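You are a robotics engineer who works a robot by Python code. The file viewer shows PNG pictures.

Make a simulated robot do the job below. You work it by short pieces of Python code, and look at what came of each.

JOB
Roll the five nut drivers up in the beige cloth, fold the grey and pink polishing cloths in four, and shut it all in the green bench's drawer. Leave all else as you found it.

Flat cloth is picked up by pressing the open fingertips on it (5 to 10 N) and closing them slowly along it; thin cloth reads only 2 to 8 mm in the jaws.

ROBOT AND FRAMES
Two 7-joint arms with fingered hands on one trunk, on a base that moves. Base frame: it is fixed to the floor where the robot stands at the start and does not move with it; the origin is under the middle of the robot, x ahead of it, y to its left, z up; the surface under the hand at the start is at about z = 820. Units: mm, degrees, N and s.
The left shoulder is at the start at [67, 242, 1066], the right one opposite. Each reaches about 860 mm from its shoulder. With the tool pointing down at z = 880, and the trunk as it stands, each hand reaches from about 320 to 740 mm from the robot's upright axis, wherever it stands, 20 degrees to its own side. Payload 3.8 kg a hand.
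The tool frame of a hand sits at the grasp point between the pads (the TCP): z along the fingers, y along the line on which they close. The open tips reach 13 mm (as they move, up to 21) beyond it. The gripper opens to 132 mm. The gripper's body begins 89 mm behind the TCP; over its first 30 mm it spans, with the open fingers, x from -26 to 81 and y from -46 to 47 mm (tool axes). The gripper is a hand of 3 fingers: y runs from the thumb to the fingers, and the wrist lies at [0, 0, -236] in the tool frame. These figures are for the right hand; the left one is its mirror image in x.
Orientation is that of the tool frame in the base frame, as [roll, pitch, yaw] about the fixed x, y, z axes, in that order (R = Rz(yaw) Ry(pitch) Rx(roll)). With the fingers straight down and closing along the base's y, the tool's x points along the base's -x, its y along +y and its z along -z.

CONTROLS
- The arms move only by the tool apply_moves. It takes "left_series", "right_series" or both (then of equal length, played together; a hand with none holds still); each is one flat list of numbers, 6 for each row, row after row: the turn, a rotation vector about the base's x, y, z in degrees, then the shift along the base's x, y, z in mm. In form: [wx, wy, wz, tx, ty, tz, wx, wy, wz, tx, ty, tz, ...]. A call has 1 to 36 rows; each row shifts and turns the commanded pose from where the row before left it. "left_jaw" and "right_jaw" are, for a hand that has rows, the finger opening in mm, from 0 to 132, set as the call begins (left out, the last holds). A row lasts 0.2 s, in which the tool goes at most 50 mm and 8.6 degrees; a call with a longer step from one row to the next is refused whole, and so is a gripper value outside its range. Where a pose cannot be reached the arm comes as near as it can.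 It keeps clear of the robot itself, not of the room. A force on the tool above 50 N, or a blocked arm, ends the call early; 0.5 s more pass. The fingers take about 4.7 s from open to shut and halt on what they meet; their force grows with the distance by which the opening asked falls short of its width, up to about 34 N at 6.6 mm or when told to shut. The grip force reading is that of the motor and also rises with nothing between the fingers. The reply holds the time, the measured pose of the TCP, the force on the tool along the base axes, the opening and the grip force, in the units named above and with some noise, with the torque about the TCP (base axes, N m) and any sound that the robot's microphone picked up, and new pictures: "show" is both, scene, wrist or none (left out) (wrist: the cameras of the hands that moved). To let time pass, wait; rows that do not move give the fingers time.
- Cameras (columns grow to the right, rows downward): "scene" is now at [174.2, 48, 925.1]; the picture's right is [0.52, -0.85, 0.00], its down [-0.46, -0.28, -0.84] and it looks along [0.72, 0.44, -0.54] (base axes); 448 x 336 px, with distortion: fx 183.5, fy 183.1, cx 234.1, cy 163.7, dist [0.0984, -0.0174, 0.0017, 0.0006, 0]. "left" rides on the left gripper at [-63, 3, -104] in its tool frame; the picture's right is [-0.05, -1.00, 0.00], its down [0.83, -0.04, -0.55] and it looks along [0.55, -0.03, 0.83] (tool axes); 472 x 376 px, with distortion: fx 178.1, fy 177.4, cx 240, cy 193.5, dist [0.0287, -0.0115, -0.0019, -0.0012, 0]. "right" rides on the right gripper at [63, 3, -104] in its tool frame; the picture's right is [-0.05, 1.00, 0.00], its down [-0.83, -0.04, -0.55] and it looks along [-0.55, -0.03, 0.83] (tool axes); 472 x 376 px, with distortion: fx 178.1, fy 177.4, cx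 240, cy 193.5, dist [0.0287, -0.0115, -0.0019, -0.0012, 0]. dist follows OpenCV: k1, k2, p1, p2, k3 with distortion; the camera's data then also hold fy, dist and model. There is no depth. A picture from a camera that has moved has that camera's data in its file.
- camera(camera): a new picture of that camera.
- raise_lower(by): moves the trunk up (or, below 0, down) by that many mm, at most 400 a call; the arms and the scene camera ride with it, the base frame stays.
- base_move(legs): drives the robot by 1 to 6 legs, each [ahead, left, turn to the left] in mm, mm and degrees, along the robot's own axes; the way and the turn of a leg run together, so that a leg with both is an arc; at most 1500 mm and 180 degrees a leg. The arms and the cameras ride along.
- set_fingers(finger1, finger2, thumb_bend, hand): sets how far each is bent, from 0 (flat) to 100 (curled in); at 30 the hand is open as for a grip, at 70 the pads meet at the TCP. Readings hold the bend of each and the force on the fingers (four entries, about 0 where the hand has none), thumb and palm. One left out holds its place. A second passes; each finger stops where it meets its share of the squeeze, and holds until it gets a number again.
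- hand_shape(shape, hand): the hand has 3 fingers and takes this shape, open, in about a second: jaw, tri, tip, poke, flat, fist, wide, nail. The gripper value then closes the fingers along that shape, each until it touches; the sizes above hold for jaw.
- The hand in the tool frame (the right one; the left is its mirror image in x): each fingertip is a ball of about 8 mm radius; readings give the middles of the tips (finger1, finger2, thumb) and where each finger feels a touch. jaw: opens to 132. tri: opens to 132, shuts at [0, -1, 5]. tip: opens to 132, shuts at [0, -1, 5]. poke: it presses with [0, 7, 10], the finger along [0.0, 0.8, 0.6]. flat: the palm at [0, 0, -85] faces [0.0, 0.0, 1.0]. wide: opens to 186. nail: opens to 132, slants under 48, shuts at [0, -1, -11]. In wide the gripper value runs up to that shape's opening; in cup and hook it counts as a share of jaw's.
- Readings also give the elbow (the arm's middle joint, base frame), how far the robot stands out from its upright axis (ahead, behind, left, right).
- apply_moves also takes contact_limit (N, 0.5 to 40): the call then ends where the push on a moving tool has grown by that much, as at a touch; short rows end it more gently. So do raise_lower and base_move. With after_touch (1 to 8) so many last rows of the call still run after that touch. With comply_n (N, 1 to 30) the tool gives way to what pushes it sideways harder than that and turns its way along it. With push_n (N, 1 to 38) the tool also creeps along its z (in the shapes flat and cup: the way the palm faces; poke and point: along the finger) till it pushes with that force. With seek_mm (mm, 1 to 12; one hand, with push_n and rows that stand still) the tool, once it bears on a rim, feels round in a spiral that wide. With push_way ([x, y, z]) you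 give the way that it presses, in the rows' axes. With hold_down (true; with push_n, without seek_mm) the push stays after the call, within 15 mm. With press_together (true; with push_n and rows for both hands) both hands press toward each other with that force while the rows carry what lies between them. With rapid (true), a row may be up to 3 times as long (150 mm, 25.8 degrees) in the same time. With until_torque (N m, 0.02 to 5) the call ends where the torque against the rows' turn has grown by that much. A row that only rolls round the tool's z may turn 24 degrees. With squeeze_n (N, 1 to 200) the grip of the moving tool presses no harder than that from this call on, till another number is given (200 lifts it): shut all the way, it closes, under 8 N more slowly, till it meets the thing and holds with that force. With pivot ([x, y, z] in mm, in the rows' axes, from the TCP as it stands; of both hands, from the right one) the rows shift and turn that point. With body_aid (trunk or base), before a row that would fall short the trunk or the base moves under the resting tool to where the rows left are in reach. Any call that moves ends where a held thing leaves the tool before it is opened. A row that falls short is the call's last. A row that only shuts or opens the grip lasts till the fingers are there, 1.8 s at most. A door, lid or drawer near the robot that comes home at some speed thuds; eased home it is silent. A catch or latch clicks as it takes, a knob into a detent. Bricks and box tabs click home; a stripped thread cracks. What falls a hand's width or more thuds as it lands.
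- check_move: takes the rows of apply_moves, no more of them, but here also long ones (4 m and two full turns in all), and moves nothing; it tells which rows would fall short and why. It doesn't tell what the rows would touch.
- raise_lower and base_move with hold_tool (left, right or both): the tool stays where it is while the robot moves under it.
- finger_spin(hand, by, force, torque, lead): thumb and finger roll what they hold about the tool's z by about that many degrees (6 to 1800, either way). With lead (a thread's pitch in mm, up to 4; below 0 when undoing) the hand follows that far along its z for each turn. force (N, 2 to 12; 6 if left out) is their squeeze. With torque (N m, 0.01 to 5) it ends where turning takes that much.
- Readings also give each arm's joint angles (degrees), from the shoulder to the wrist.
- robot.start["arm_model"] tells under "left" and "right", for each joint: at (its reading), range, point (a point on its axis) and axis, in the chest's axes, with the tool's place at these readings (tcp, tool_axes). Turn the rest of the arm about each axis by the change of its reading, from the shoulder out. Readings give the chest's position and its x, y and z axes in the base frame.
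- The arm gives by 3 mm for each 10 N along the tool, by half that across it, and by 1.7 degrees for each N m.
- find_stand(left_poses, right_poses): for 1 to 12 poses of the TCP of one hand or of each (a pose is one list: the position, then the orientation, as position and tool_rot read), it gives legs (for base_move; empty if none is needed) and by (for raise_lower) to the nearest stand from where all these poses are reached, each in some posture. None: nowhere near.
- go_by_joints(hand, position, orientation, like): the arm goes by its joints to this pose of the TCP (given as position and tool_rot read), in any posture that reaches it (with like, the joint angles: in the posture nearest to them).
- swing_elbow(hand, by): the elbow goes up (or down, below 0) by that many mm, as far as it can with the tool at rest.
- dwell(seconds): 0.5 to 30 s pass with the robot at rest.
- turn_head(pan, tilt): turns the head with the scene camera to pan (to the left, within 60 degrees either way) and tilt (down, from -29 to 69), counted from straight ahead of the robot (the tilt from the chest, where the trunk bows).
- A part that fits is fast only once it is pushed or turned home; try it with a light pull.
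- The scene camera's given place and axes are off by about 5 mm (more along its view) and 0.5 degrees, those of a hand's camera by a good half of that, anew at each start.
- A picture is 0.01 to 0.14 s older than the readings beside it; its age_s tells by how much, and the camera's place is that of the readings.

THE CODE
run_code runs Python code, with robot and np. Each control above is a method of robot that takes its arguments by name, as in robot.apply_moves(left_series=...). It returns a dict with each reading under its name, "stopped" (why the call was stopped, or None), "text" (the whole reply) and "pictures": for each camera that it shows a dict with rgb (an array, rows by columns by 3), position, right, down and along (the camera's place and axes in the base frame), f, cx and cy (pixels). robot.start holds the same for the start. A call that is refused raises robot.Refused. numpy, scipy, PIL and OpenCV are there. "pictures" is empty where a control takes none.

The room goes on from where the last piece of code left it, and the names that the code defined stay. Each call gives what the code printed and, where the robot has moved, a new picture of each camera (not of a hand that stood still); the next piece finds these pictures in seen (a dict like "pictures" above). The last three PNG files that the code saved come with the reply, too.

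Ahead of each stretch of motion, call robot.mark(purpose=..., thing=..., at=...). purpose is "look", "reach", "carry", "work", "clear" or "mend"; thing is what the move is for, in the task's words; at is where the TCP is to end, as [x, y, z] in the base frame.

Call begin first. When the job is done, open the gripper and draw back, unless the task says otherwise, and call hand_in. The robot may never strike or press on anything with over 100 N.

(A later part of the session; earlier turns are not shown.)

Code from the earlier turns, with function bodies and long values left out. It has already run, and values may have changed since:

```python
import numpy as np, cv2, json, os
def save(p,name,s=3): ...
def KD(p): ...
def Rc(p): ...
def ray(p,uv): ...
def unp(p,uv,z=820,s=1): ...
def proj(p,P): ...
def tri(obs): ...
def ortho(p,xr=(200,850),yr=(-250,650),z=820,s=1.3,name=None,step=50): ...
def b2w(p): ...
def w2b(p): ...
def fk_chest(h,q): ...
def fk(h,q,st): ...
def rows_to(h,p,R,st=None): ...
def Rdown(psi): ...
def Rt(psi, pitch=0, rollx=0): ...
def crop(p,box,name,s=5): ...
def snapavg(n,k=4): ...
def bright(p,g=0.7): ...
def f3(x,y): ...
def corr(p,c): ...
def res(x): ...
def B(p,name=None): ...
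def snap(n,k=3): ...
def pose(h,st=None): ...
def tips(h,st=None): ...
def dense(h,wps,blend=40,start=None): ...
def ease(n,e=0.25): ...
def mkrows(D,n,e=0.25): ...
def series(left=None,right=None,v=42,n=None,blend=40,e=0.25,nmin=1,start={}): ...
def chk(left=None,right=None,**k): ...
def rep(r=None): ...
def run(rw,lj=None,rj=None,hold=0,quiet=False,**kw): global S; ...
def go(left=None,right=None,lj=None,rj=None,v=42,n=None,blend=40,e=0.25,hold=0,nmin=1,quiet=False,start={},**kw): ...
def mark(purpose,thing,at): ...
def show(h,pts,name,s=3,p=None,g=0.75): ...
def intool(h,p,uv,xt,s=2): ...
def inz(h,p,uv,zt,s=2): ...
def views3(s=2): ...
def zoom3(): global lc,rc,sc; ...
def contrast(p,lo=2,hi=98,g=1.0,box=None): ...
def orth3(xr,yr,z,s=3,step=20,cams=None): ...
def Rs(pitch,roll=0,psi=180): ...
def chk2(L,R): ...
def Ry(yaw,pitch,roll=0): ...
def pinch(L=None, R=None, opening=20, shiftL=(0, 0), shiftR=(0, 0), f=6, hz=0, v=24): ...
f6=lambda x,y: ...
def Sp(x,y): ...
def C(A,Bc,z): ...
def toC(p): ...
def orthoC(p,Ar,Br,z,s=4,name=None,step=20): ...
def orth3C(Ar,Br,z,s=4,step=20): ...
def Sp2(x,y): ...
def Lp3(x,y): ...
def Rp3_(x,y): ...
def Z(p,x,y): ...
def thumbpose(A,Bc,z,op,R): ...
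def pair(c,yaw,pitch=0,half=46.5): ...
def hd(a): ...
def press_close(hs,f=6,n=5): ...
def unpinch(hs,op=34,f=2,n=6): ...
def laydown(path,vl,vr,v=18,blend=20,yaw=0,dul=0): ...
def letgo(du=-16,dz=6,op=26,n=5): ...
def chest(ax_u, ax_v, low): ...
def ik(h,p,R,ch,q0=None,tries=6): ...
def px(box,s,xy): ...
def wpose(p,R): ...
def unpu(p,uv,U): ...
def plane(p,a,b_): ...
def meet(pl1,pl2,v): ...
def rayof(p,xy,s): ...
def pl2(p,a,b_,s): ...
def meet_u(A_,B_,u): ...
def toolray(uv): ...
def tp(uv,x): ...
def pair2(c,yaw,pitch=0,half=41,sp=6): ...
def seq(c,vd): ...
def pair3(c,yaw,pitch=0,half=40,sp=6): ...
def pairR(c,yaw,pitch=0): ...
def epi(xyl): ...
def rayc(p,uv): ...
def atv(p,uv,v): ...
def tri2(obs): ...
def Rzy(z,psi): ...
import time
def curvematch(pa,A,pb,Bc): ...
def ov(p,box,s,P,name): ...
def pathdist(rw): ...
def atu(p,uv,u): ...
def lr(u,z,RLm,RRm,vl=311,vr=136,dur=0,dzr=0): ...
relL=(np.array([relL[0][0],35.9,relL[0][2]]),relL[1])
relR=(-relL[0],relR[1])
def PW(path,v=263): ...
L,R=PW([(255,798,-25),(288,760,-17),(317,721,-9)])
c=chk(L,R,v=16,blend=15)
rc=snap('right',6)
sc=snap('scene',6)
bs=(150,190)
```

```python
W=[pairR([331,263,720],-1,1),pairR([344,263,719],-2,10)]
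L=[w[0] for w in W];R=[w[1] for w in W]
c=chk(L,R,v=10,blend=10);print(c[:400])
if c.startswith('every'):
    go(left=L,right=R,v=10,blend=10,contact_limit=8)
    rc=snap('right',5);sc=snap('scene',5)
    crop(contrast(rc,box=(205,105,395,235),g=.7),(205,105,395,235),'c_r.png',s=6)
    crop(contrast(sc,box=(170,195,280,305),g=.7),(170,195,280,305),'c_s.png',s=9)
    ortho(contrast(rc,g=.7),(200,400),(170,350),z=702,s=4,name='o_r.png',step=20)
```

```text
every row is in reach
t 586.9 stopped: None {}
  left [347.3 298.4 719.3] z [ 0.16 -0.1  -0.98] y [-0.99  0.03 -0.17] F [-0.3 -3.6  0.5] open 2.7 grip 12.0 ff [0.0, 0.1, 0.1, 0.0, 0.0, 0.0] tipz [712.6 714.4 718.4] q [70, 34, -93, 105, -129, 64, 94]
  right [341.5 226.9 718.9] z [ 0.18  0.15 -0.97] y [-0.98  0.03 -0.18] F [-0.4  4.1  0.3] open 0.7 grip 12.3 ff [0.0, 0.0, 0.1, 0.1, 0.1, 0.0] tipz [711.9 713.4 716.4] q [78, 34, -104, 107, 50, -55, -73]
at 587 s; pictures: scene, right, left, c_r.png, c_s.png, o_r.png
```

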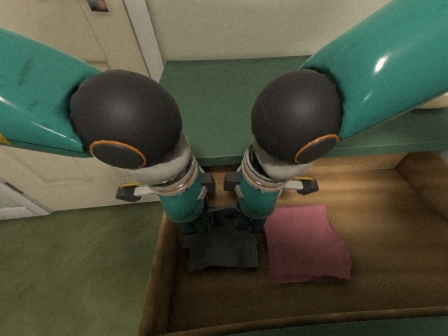

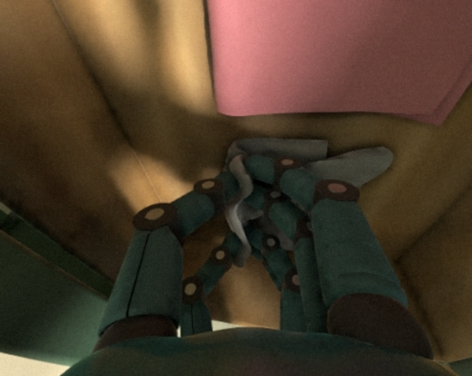

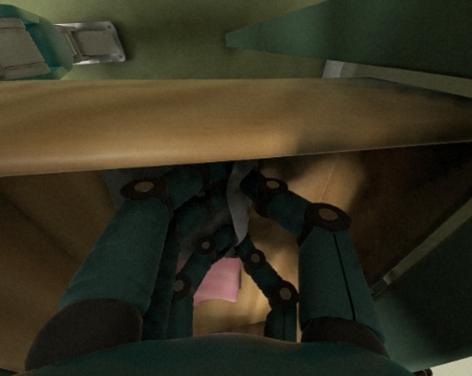

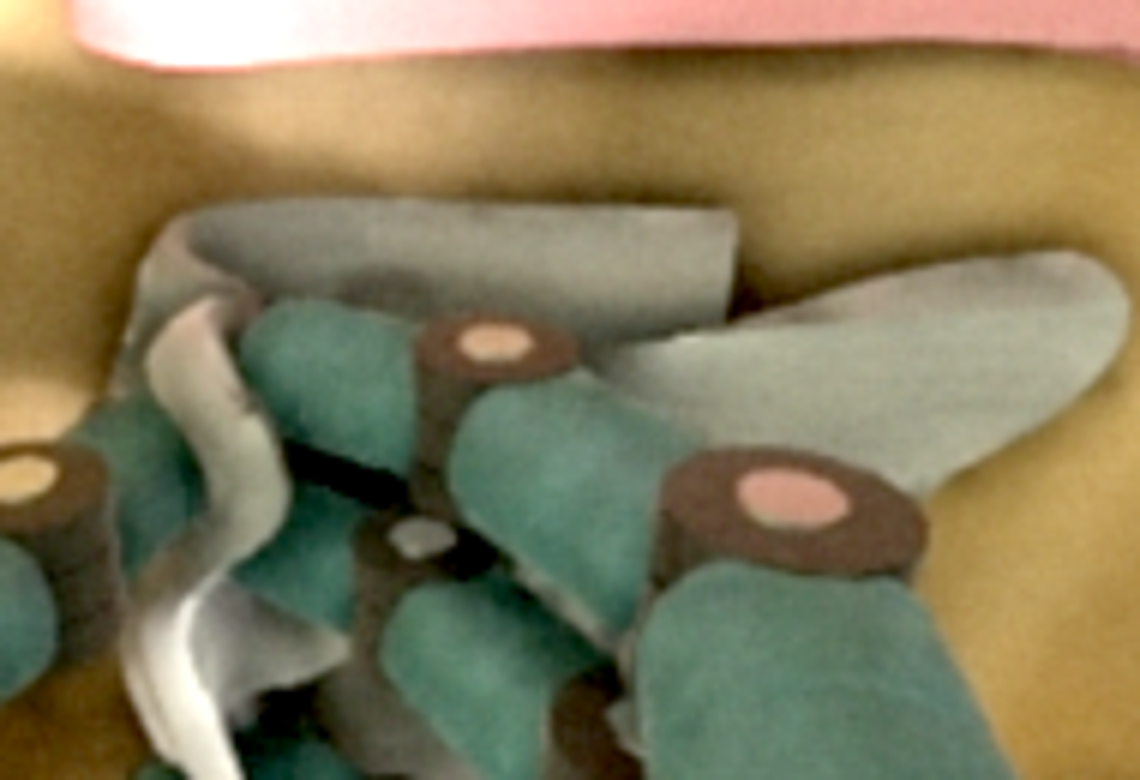

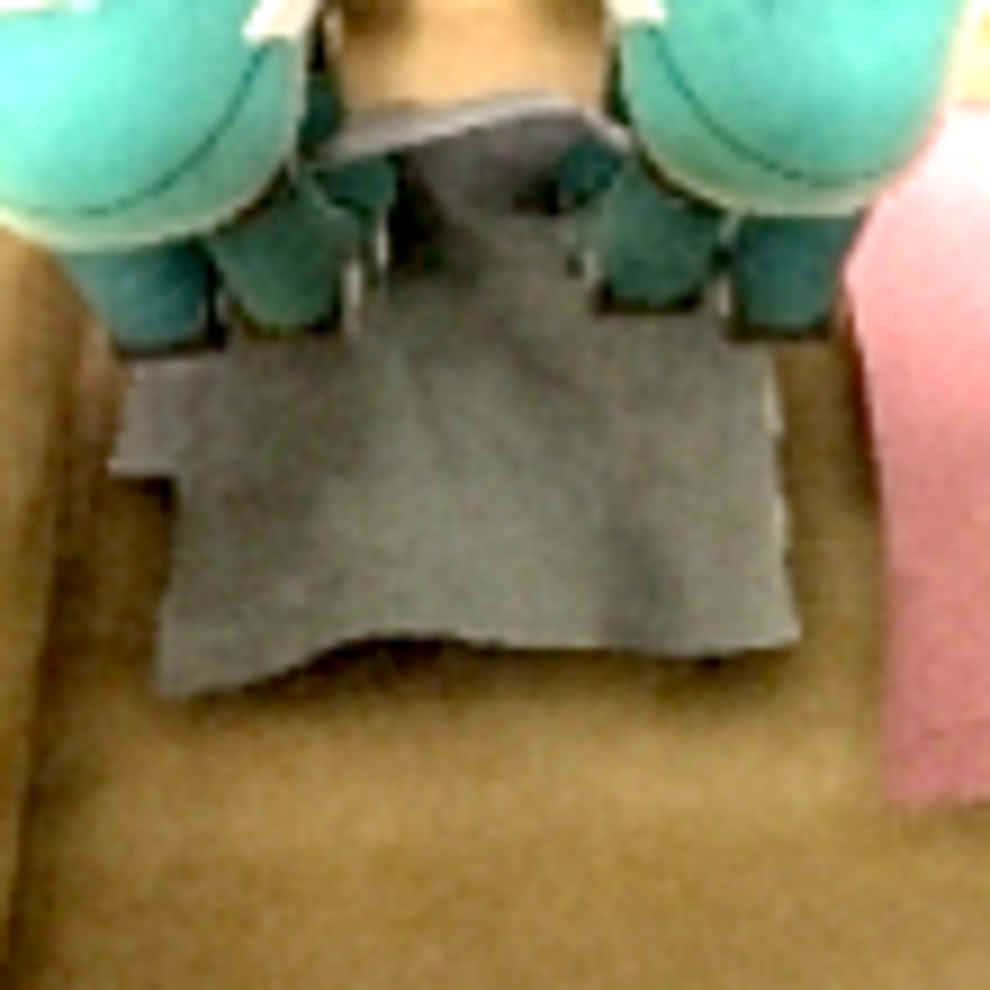

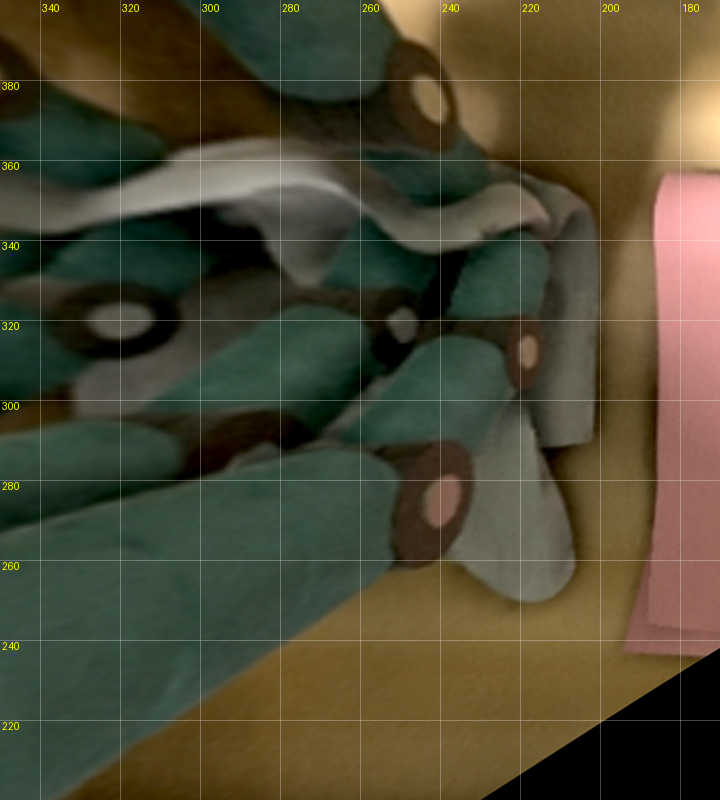

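```python
mark('mend','grey polishing cloth (line up the hems)',[343,263,745])
W=[pairR([343,263,732],-1,11),pairR([343,263,746],0,13)]
L=[w[0] for w in W];R=[w[1] for w in W]
c=chk(L,R,v=10,blend=10);print(c[:400])
if c.startswith('every'):
    go(left=L,right=R,v=10,blend=10)
    rc=snap('right',5);sc=snap('scene',5);lc=snap('left',5)
    crop(contrast(rc,box=(205,105,395,235),g=.7),(205,105,395,235),'c_r.png',s=6)
    crop(contrast(sc,box=(170,185,280,295),g=.7),(170,185,280,295),'c_s.png',s=9)
    crop(contrast(lc,box=(110,110,300,260),g=.7),(110,110,300,260),'c_l.png',s=5)
```

```text
every row is in reach
t 588.1 stopped: None {}
  left [344.4 298.8 747. ] z [ 0.23 -0.1  -0.97] y [-0.97 -0.   -0.23] F [ 0.1 -3.7  0. ] open 2.7 grip 12.2 ff [0.0, 0.0, 0.0, 0.1, 0.1, 0.0] tipz [740.  741.8 746.8] q [70, 36, -92, 112, -133, 69, 100]
  right [342.2 227.5 745. ] z [ 0.22  0.15 -0.96] y [-0.97 -0.   -0.23] F [-0.6  4.   0.2] open 0.7 grip 11.9 ff [0.1, 0.0, 0.0, 0.1, 0.0, 0.0] tipz [737.6 739.2 743. ] q [80, 36, -104, 112, 48, -58, -71]
at 588 s; pictures: scene, right, left, c_r.png, c_s.png, c_l.png
```

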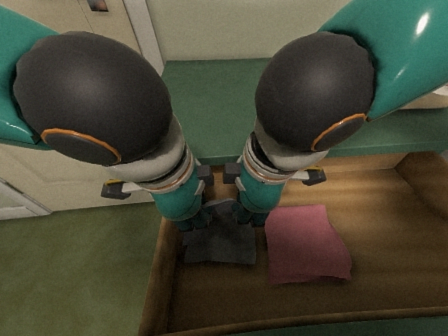

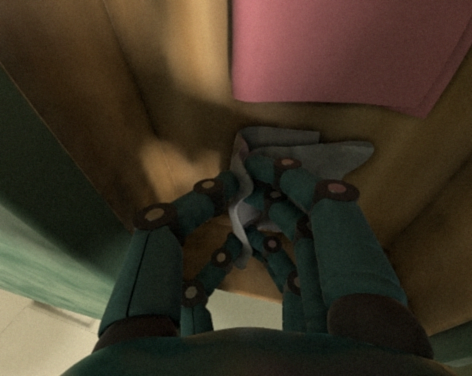

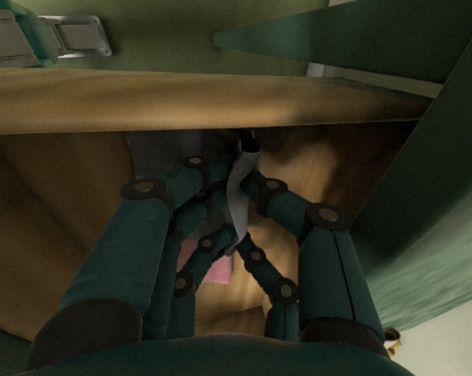

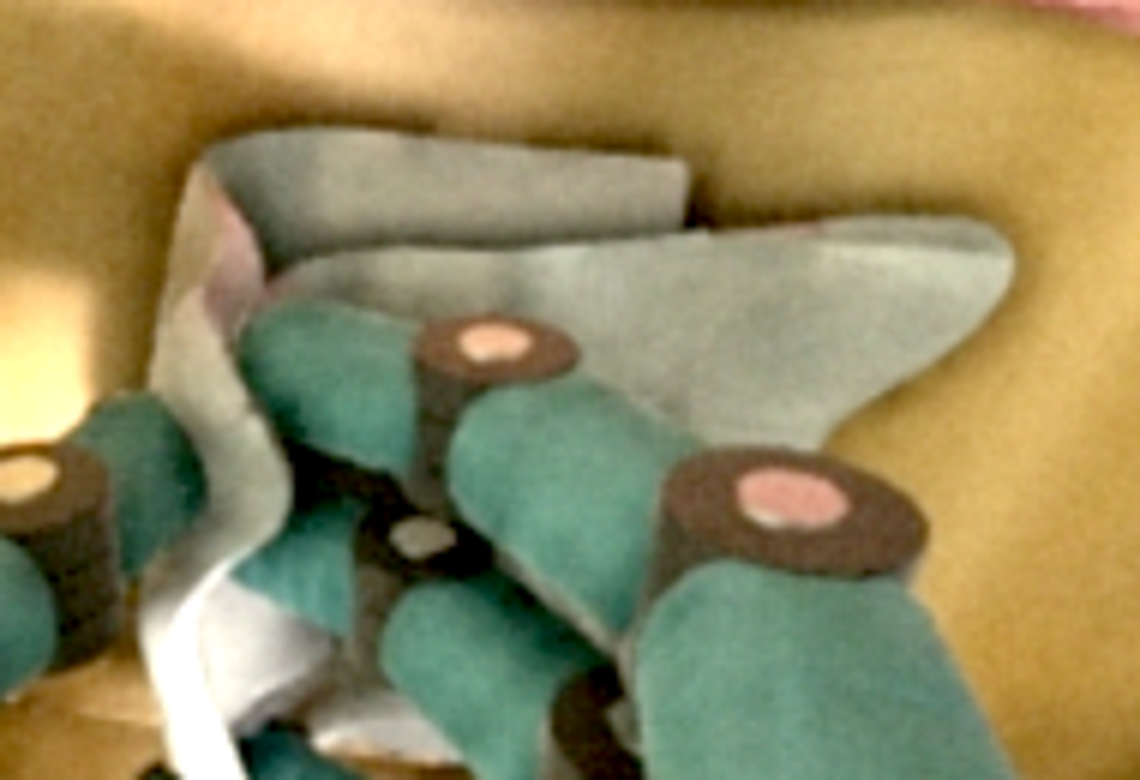

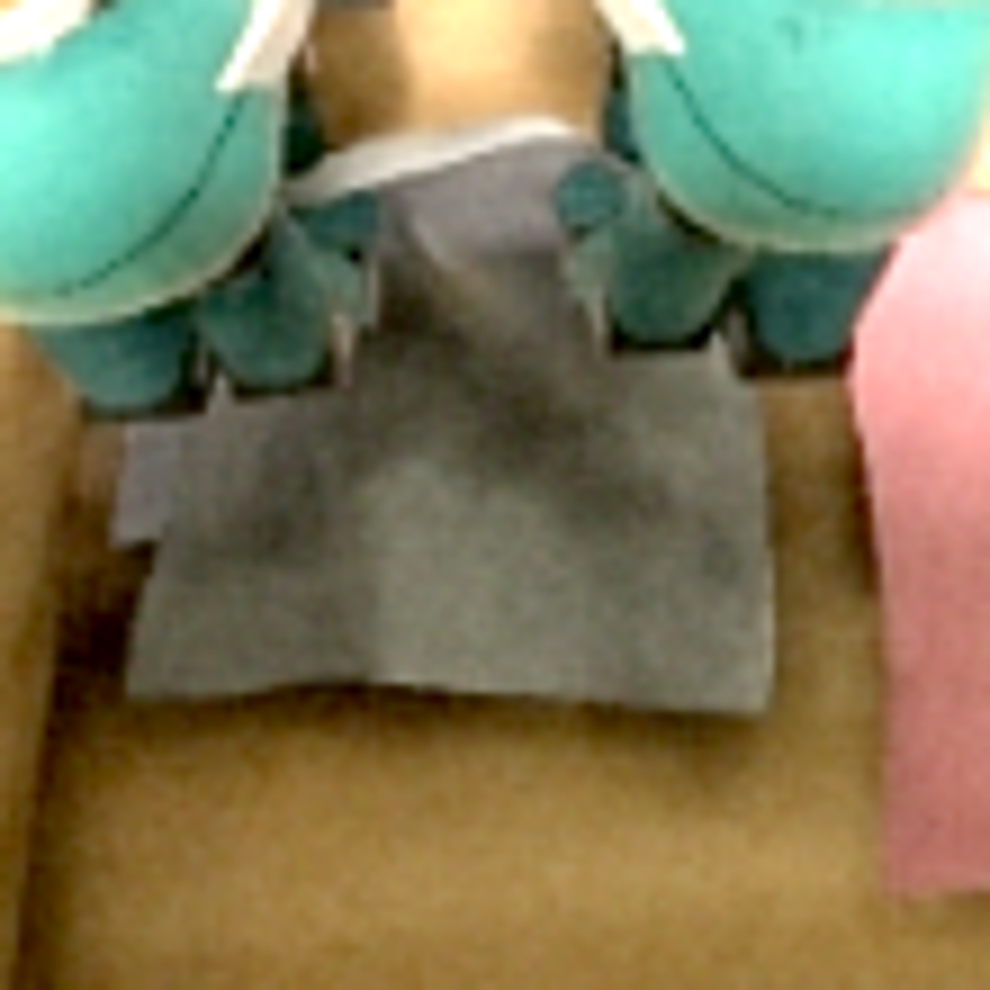

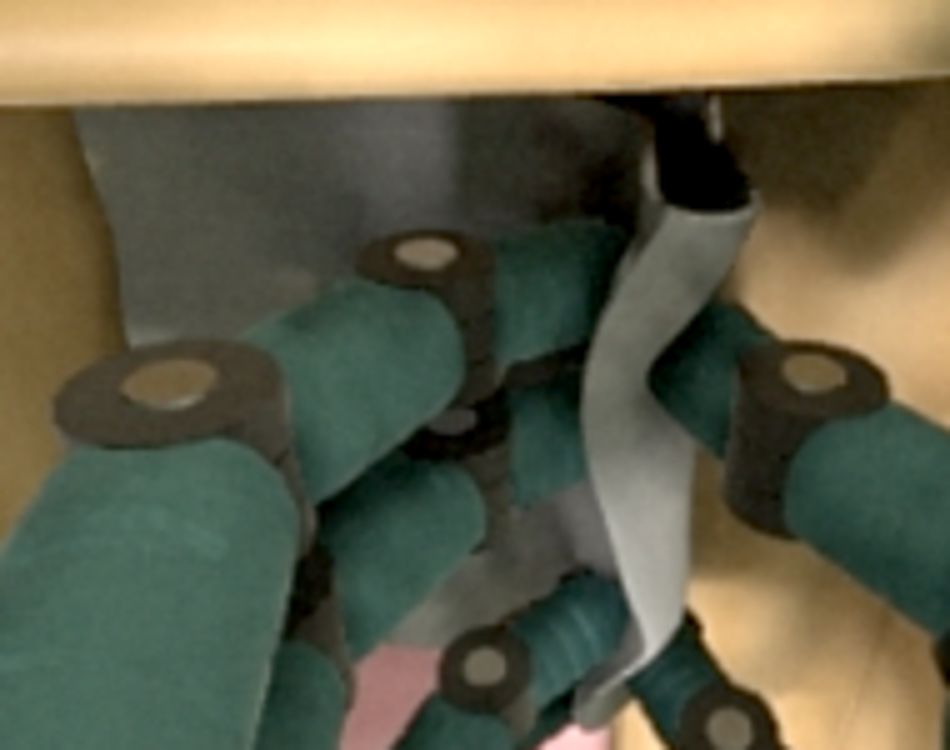

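```python
br=(205,105);bs=(170,185)
print('top fold corner',tri2([(sc,px(bs,9,(768,712))),(rc,px(br,6,(1010,255)))]))
for z in (697,702): print(z,'bottom corner',unp(rc,px(br,6,(688,162)),z).round(0),'kink',unp(rc,px(br,6,(205,155)),z).round(0),'open top',unp(sc,px(bs,9,(128,692)),z+8).round(0),'open low',unp(sc,px(bs,9,(112,545)),z).round(0))
```

```text
top fold corner (array([257.7, 214.3, 705.9]), [0.7, 0.7])
697 bottom corner [[293. 208. 697.]] kink [[355. 210. 697.]] open top [[273. 329. 705.]] open low [[301. 336. 697.]]
702 bottom corner [[294. 206. 702.]] kink [[354. 208. 702.]] open top [[271. 328. 710.]] open low [[299. 335. 702.]]
at 588 s; pictures: none, as the robot has not moved
```

```python
L,R=PW([(346,790,18),(362,826,27)])
c=chk(L,R,v=14,blend=20);print(c[:400])
if c.startswith('every'):
    go(left=L,right=R,v=14,blend=20)
    time.sleep(1.5)
    rc=snap('right',5);sc=snap('scene',5);lc=snap('left',5)
    crop(contrast(rc,box=(205,85,395,235),g=.7),(205,85,395,235),'c_r.png',s=5)
    crop(contrast(sc,box=(160,140,290,280),g=.7),(160,140,290,280),'c_s.png',s=7)
    crop(contrast(lc,box=(110,80,300,260),g=.7),(110,80,300,260),'c_l.png',s=5)
```

```text
every row is in reach
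t 590.5 stopped: None {}
  left [362.1 298.8 827. ] z [ 0.45 -0.09 -0.89] y [-0.89 -0.   -0.45] F [-0.  -4.3 -0.1] open 2.6 grip 12.5 ff [0.0, 0.0, 0.0, 0.1, 0.0, 0.1] tipz [819.3 820.8 829.4] q [77, 38, -91, 124, -142, 80, 109]
  right [360.3 227.4 824.3] z [ 0.45  0.15 -0.88] y [-0.89  0.   -0.45] F [-0.5  4.1  0.2] open 0.5 grip 12.3 ff [0.0, 0.0, 0.0, 0.0, 0.0, 0.1] tipz [815.2 818.5 824.6] q [86, 38, -101, 125, 37, -71, -62]
at 591 s; pictures: scene, right, left, c_r.png, c_s.png, c_l.png
```

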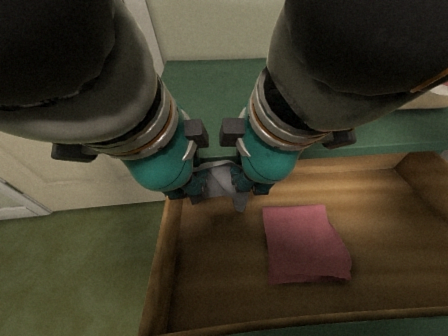

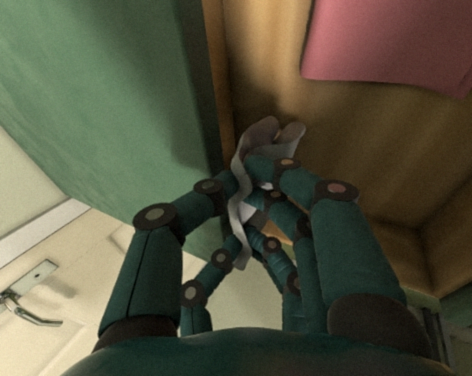

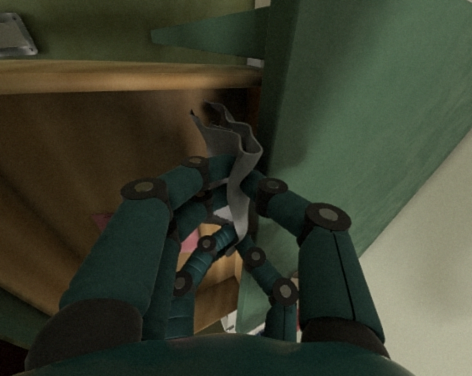

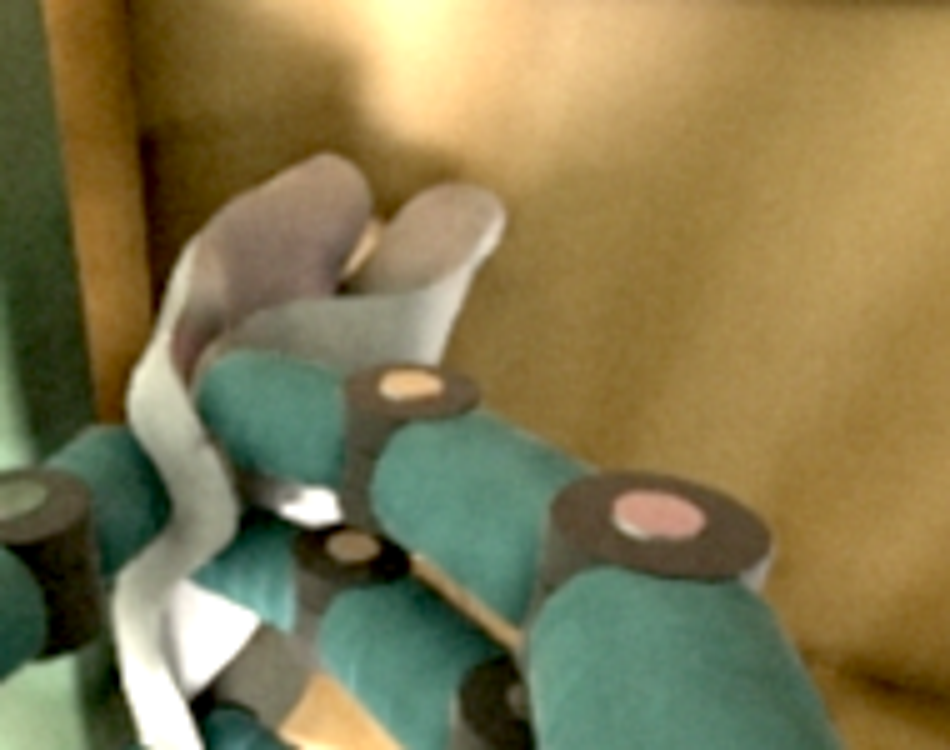

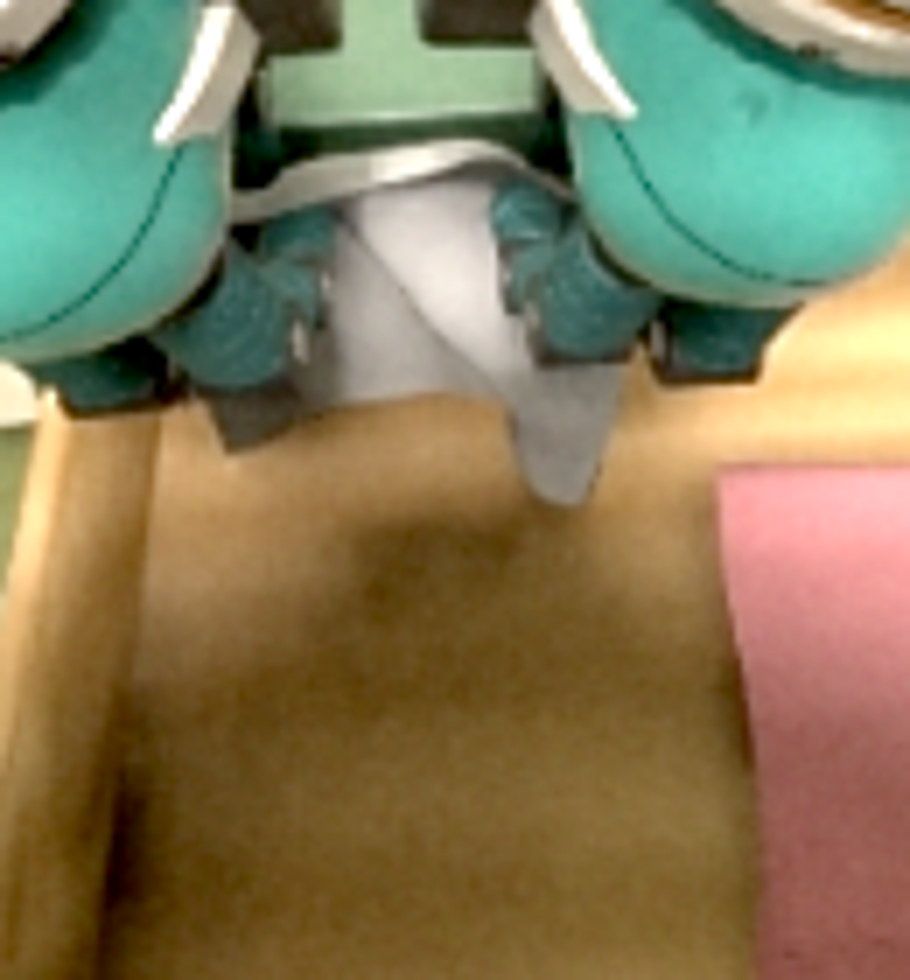

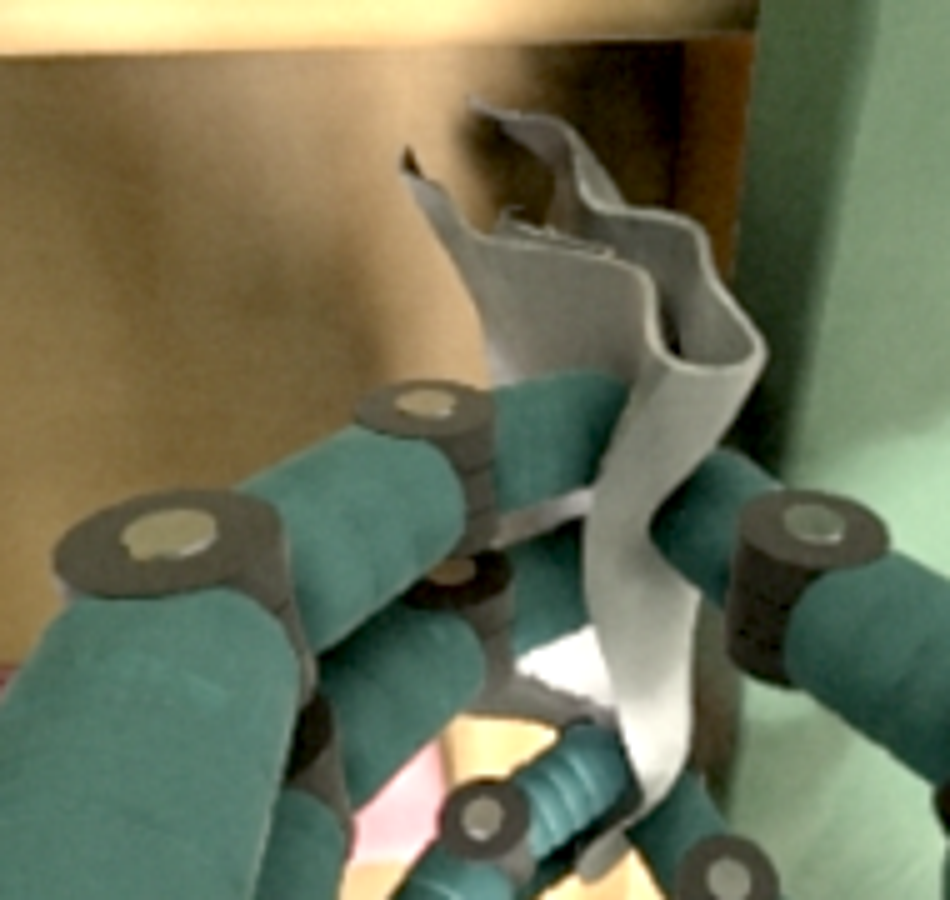

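```python
br=(205,85);bs=(160,140);bl=(110,80)
print('near fold corner',tri2([(sc,px(bs,7,(568,503))),(rc,px(br,5,(485,192)))]))
print('near open corner',tri2([(sc,px(bs,7,(232,450))),(lc,px(bl,5,(408,150)))]))
for z in (715,725,735): print(z,'far fold',unp(rc,px(br,5,(335,155)),z).round(0),'far open',unp(lc,px(bl,5,(470,98)),z).round(0),'hem mid',unp(sc,px(bs,7,(420,398)),z).round(0))
```

```text
near fold corner (array([347.3, 226.4, 708.8]), [1.0, 1.0])
near open corner (array([365.4, 320.5, 718.4]), [2.9, 2.9])
715 far fold [[378. 219. 715.]] far open [[378. 331. 715.]] hem mid [[382. 267. 715.]]
725 far fold [[375. 216. 725.]] far open [[375. 333. 725.]] hem mid [[376. 266. 725.]]
735 far fold [[372. 212. 735.]] far open [[371. 335. 735.]] hem mid [[369. 266. 735.]]
at 591 s; pictures: none, as the robot has not moved
```

```python
mark('carry','grey polishing cloth',[248,263,722])
L,R=PW([(361,811,28),(335,806,30),(310,799,30),(286,785,28),(266,764,22),(253,741,13),(248,723,6)])
c=chk(L,R,v=14,blend=10);print(c[:400])
if c.startswith('every'):
    go(left=L,right=R,v=14,blend=10)
    rc=snap('right',5);sc=snap('scene',5);lc=snap('left',5)
    crop(contrast(rc,box=(95,85,325,265),g=.7),(95,85,325,265),'c_r.png',s=4)
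    crop(contrast(sc,box=(150,180,300,320),g=.7),(150,180,300,320),'c_s.png',s=6)
    ortho(contrast(rc,g=.7),(200,400),(170,350),z=702,s=4,name='o_r.png',step=20)
```

```text
every row is in reach
t 595.8 stopped: None {}
  left [250.  298.9 724.1] z [ 0.1  -0.1  -0.99] y [-0.99  0.   -0.11] F [-0.1 -3.8  0.2] open 2.6 grip 11.9 ff [0.0, 0.0, 0.1, 0.0, 0.0, 0.0] tipz [717.  719.5 722.5] q [65, 34, -95, 119, -135, 72, 107]
  right [247.3 227.1 722.9] z [ 0.11  0.15 -0.98] y [-0.99 -0.   -0.11] F [-0.4  4.5  0.1] open 0.4 grip 11.8 ff [0.0, 0.0, 0.1, 0.0, 0.0, 0.0] tipz [716.6 717.9 719.8] q [74, 33, -106, 120, 44, -62, -64]
at 596 s; pictures: scene, right, left, c_r.png, c_s.png, o_r.png
```

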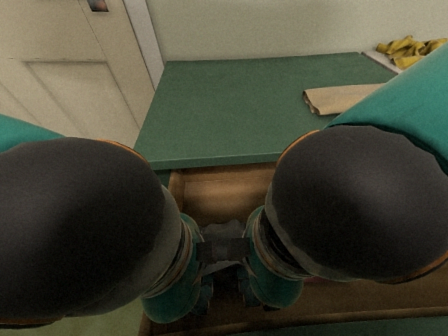

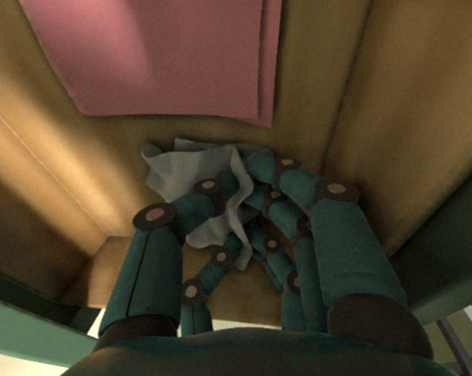

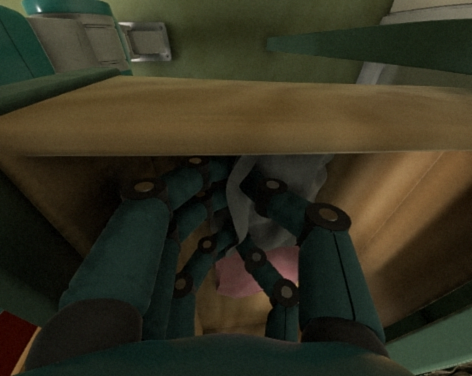

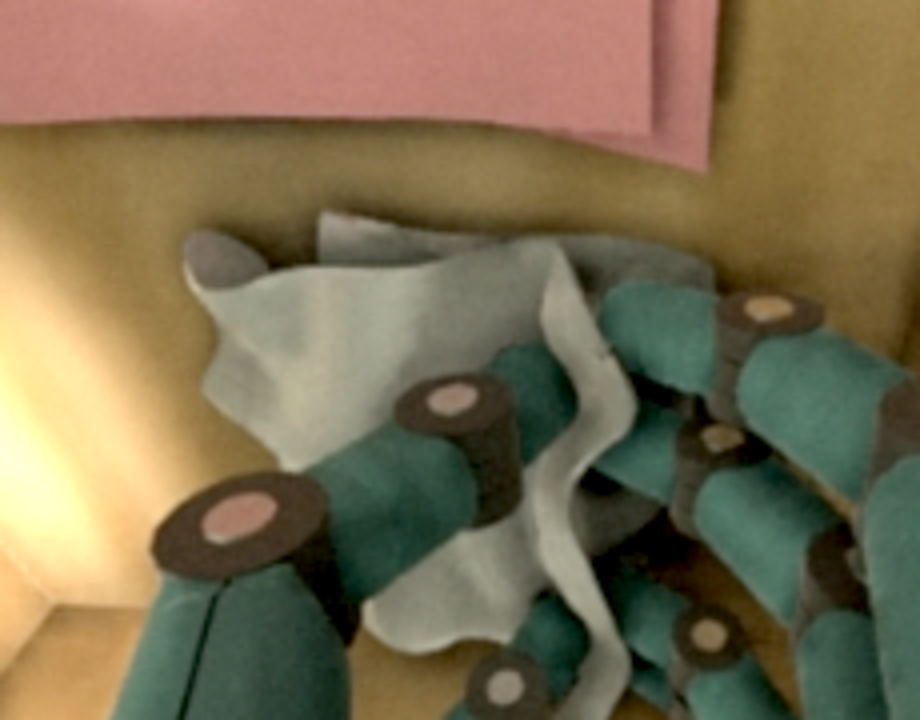

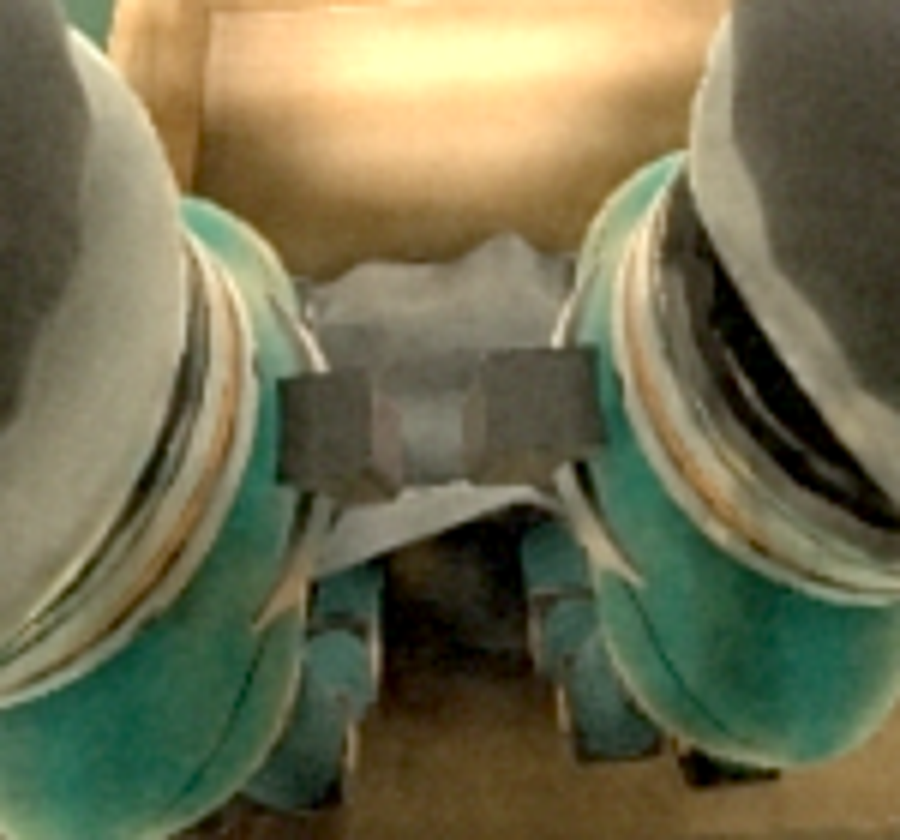

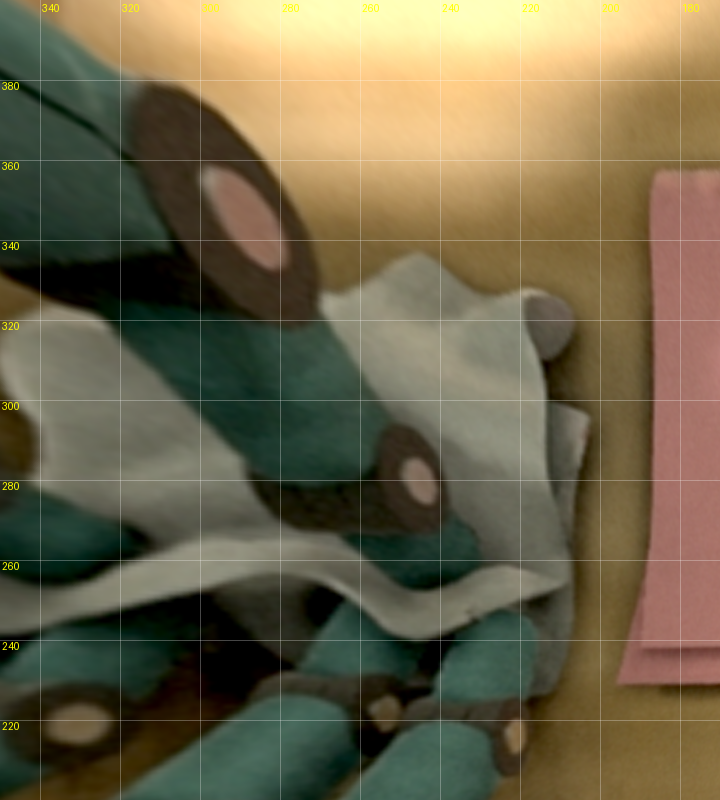

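```python
p1=[(262,770,14),(315,850,28),(358,935,38),(440,955,43),(535,945,45)]
p2=[(535,928,45),(505,922,45),(470,908,45),(438,884,45),(412,856,45),(395,843,45)]
p3=[(368,836,45),(350,802,44),(335,766,41),(320,740,36),(302,724,31)]
print(chk2(*PW(p1+p2+p3)))
L,R=PW(p1)
c=chk(L,R,v=26,blend=30);print(c[:600])
```

```text
["left hand would fall short: row 2, 3 (row 2: the arm would meet the robot's body; short by 20.0 mm and 3.0 degrees; another posture of the arm reaches the last pose; with body_aid the robot looks for a place from which the rows are in reach)", 'left fingertips at the last pose, as now bent (base frame): [[197.0, 384.0, 716.0], [204.0, 361.0, 719.0], [213.0, 377.0, 728.0]]']
left hand would fall short: row 7, 8, 9, 10, 11 (row 7: the arm would meet the robot's body; short by 8.0 mm and 1.0 degrees; another posture of the arm reaches the last pose; with body_aid the robot looks for a place from which the rows are in reach)
left fingertips at the last pose, as now bent (base frame): [[422.0, 452.0, 937.0], [428.0, 429.0, 940.0], [435.0, 444.0, 952.0]]
right fingertips at the last pose, as now bent (base frame): [[446.0, 359.0, 932.0], [441.0, 383.0, 936.0], [454.0, 374.0, 947.0]]
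at 596 s; pictures: scene
```

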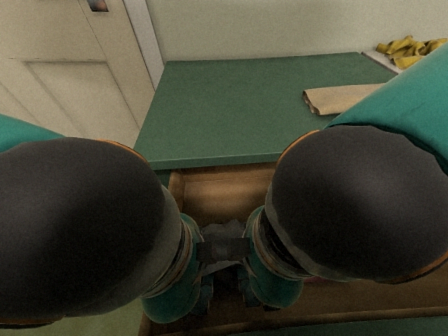

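```python
p1=[(262,770,6),(315,850,12),(358,935,16),(440,955,30),(535,945,45)]
print(chk2(*PW(p1))[0][:200])
for pt in (45,40,36,32):
    p2=[(535,928,45),(505,922,45),(470,908,45),(438,884,pt+2),(412,856,pt),(395,843,pt)]
    p3=[(368,836,pt),(350,802,pt-2),(335,766,pt-4),(320,740,pt-7),(302,724,pt-11)]
    print(pt,chk2(*PW(p1+p2+p3))[0][:220])
```

```text
every row is in reach
45 every row is in reach
40 every row is in reach
36 every row is in reach
32 every row is in reach
at 596 s; pictures: scene
```

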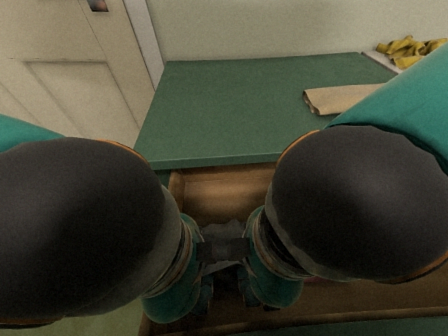

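```python
mark('mend','grey polishing cloth (line up the hems)',[535,263,945])
p1=[(266,770,6),(312,850,11),(352,945,16),(440,958,30),(535,945,46)]
L,R=PW(p1)
c=chk(L,R,v=28,blend=30);print(c[:600])
if c.startswith('every'):
    go(left=L,right=R,v=28,blend=30)
    time.sleep(1.5)
    rc=snap('right',4);sc=snap('scene',4);lc=snap('left',4)
    crop(contrast(rc,box=(190,75,380,235),g=.8),(190,75,380,235),'c_r.png',s=5)
    crop(contrast(sc,box=(160,20,290,130),g=.8),(160,20,290,130),'c_s.png',s=7)
    crop(contrast(lc,box=(110,70,300,250),g=.8),(110,70,300,250),'c_l.png',s=5)
```

```text
every row is in reach
t 600.2 stopped: None {}
  left [533.7 298.8 948.1] z [ 0.72 -0.09 -0.69] y [-0.69 -0.   -0.72] F [ 0.4 -3.7  0. ] open 2.6 grip 11.9 ff [0.0, 0.1, 0.0, 0.0, 0.1, 0.0] tipz [940.8 941.2 954. ] q [87, 42, -84, 110, -144, 73, 97]
  right [533.6 227.3 945. ] z [ 0.71  0.14 -0.69] y [-0.7   0.   -0.72] F [-0.5  4.2  0. ] open 0.4 grip 11.9 ff [0.1, 0.1, 0.1, 0.1, 0.0, 0.0] tipz [934.5 938.9 948.4] q [96, 43, -96, 110, 37, -64, -75]
at 601 s; pictures: scene, right, left, c_r.png, c_s.png, c_l.png
```

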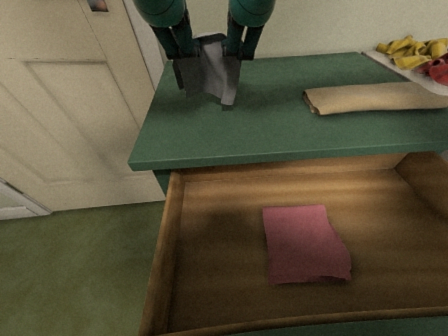

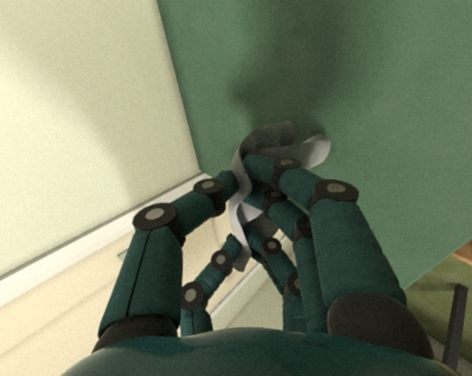

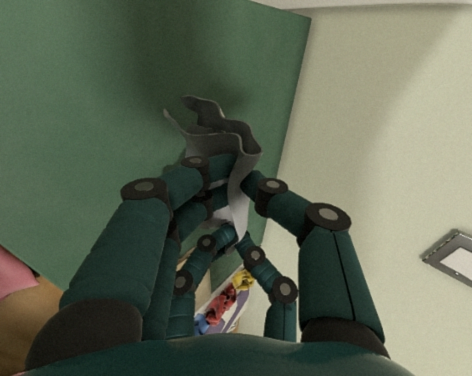

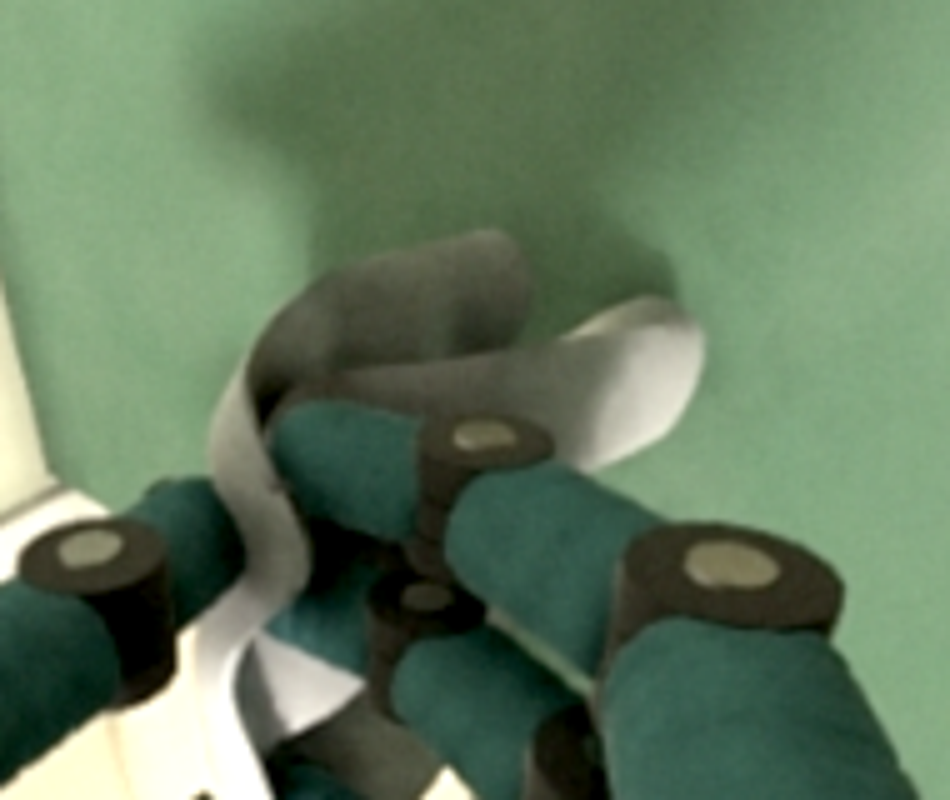

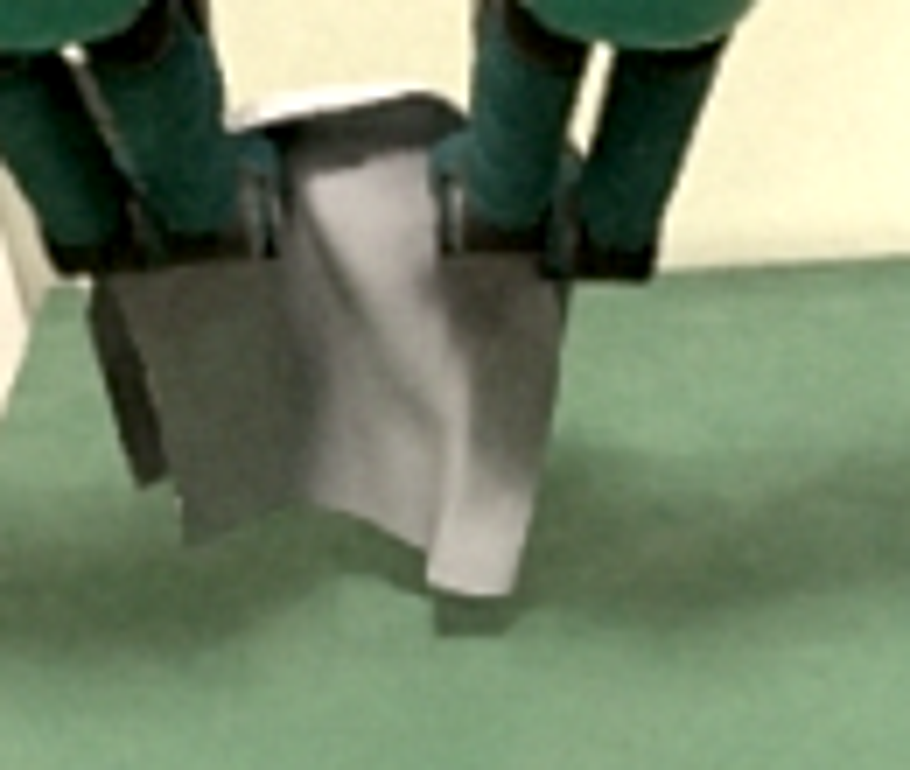

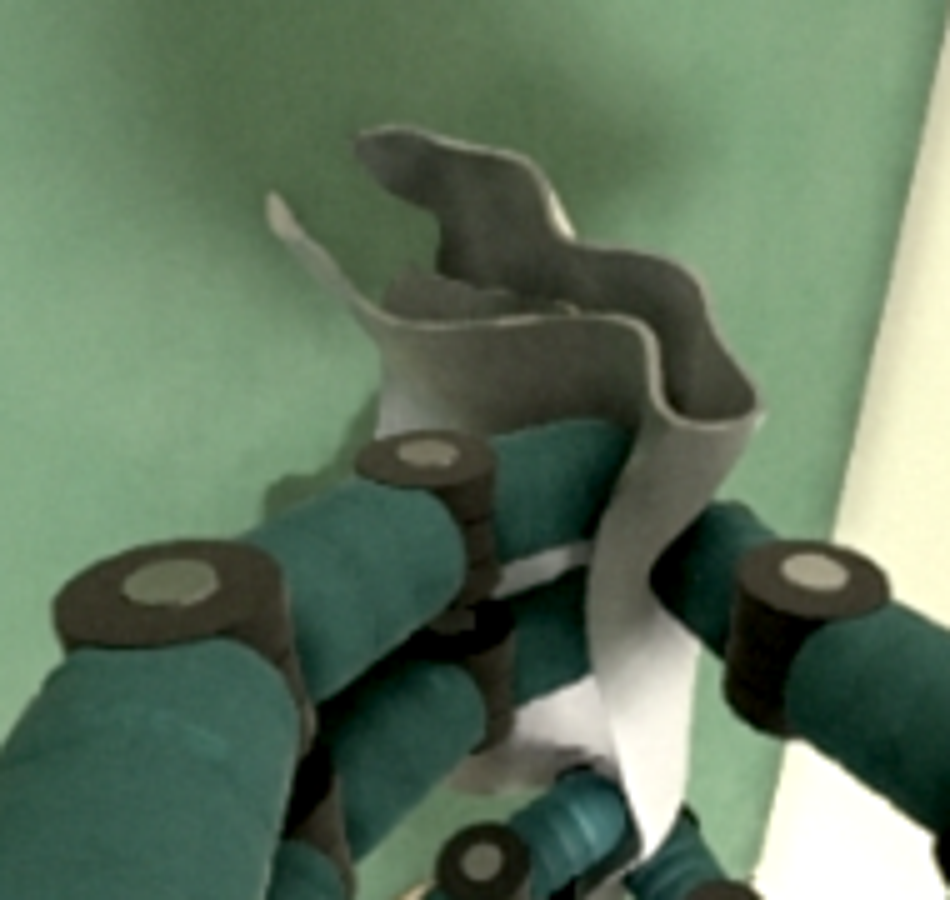

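```python
p2=[(528,931,47),(492,922,48),(457,903,48),(428,877,47),(407,852,46),(396,844,45)]
L,R=PW(p2)
c=chk(L,R,v=16,blend=12);print(c[:600])
if c.startswith('every'):
    go(left=L,right=R,v=16,blend=12)
    rc=snap('right',4);sc=snap('scene',4);lc=snap('left',4)
    crop(contrast(rc,box=(110,85,330,265),g=.8),(110,85,330,265),'c_r.png',s=4)
    crop(contrast(sc,box=(130,70,310,200),g=.8),(130,70,310,200),'c_s.png',s=5)
    crop(contrast(lc,box=(170,70,370,270),g=.8),(170,70,370,270),'c_l.png',s=4)
```

```text
every row is in reach
t 604.2 stopped: None {}
  left [398.  299.3 844.4] z [ 0.7  -0.09 -0.7 ] y [-0.71  0.   -0.71] F [ 0.5 -4.6 -0.1] open 2.6 grip 11.9 ff [0.1, 0.1, 0.0, 0.0, 0.0, 0.0] tipz [837.2 837.5 850.1] q [75, 36, -96, 125, -164, 88, 114]
  right [396.2 227.4 842.7] z [ 0.7   0.15 -0.7 ] y [-0.71 -0.   -0.71] F [-0.2  5.1  0.2] open 0.4 grip 12.3 ff [0.0, 0.0, 0.0, 0.0, 0.1, 0.1] tipz [832.2 836.6 846. ] q [82, 36, -105, 126, 16, -82, -57]
at 604 s; pictures: scene, right, left, c_r.png, c_s.png, c_l.png
```

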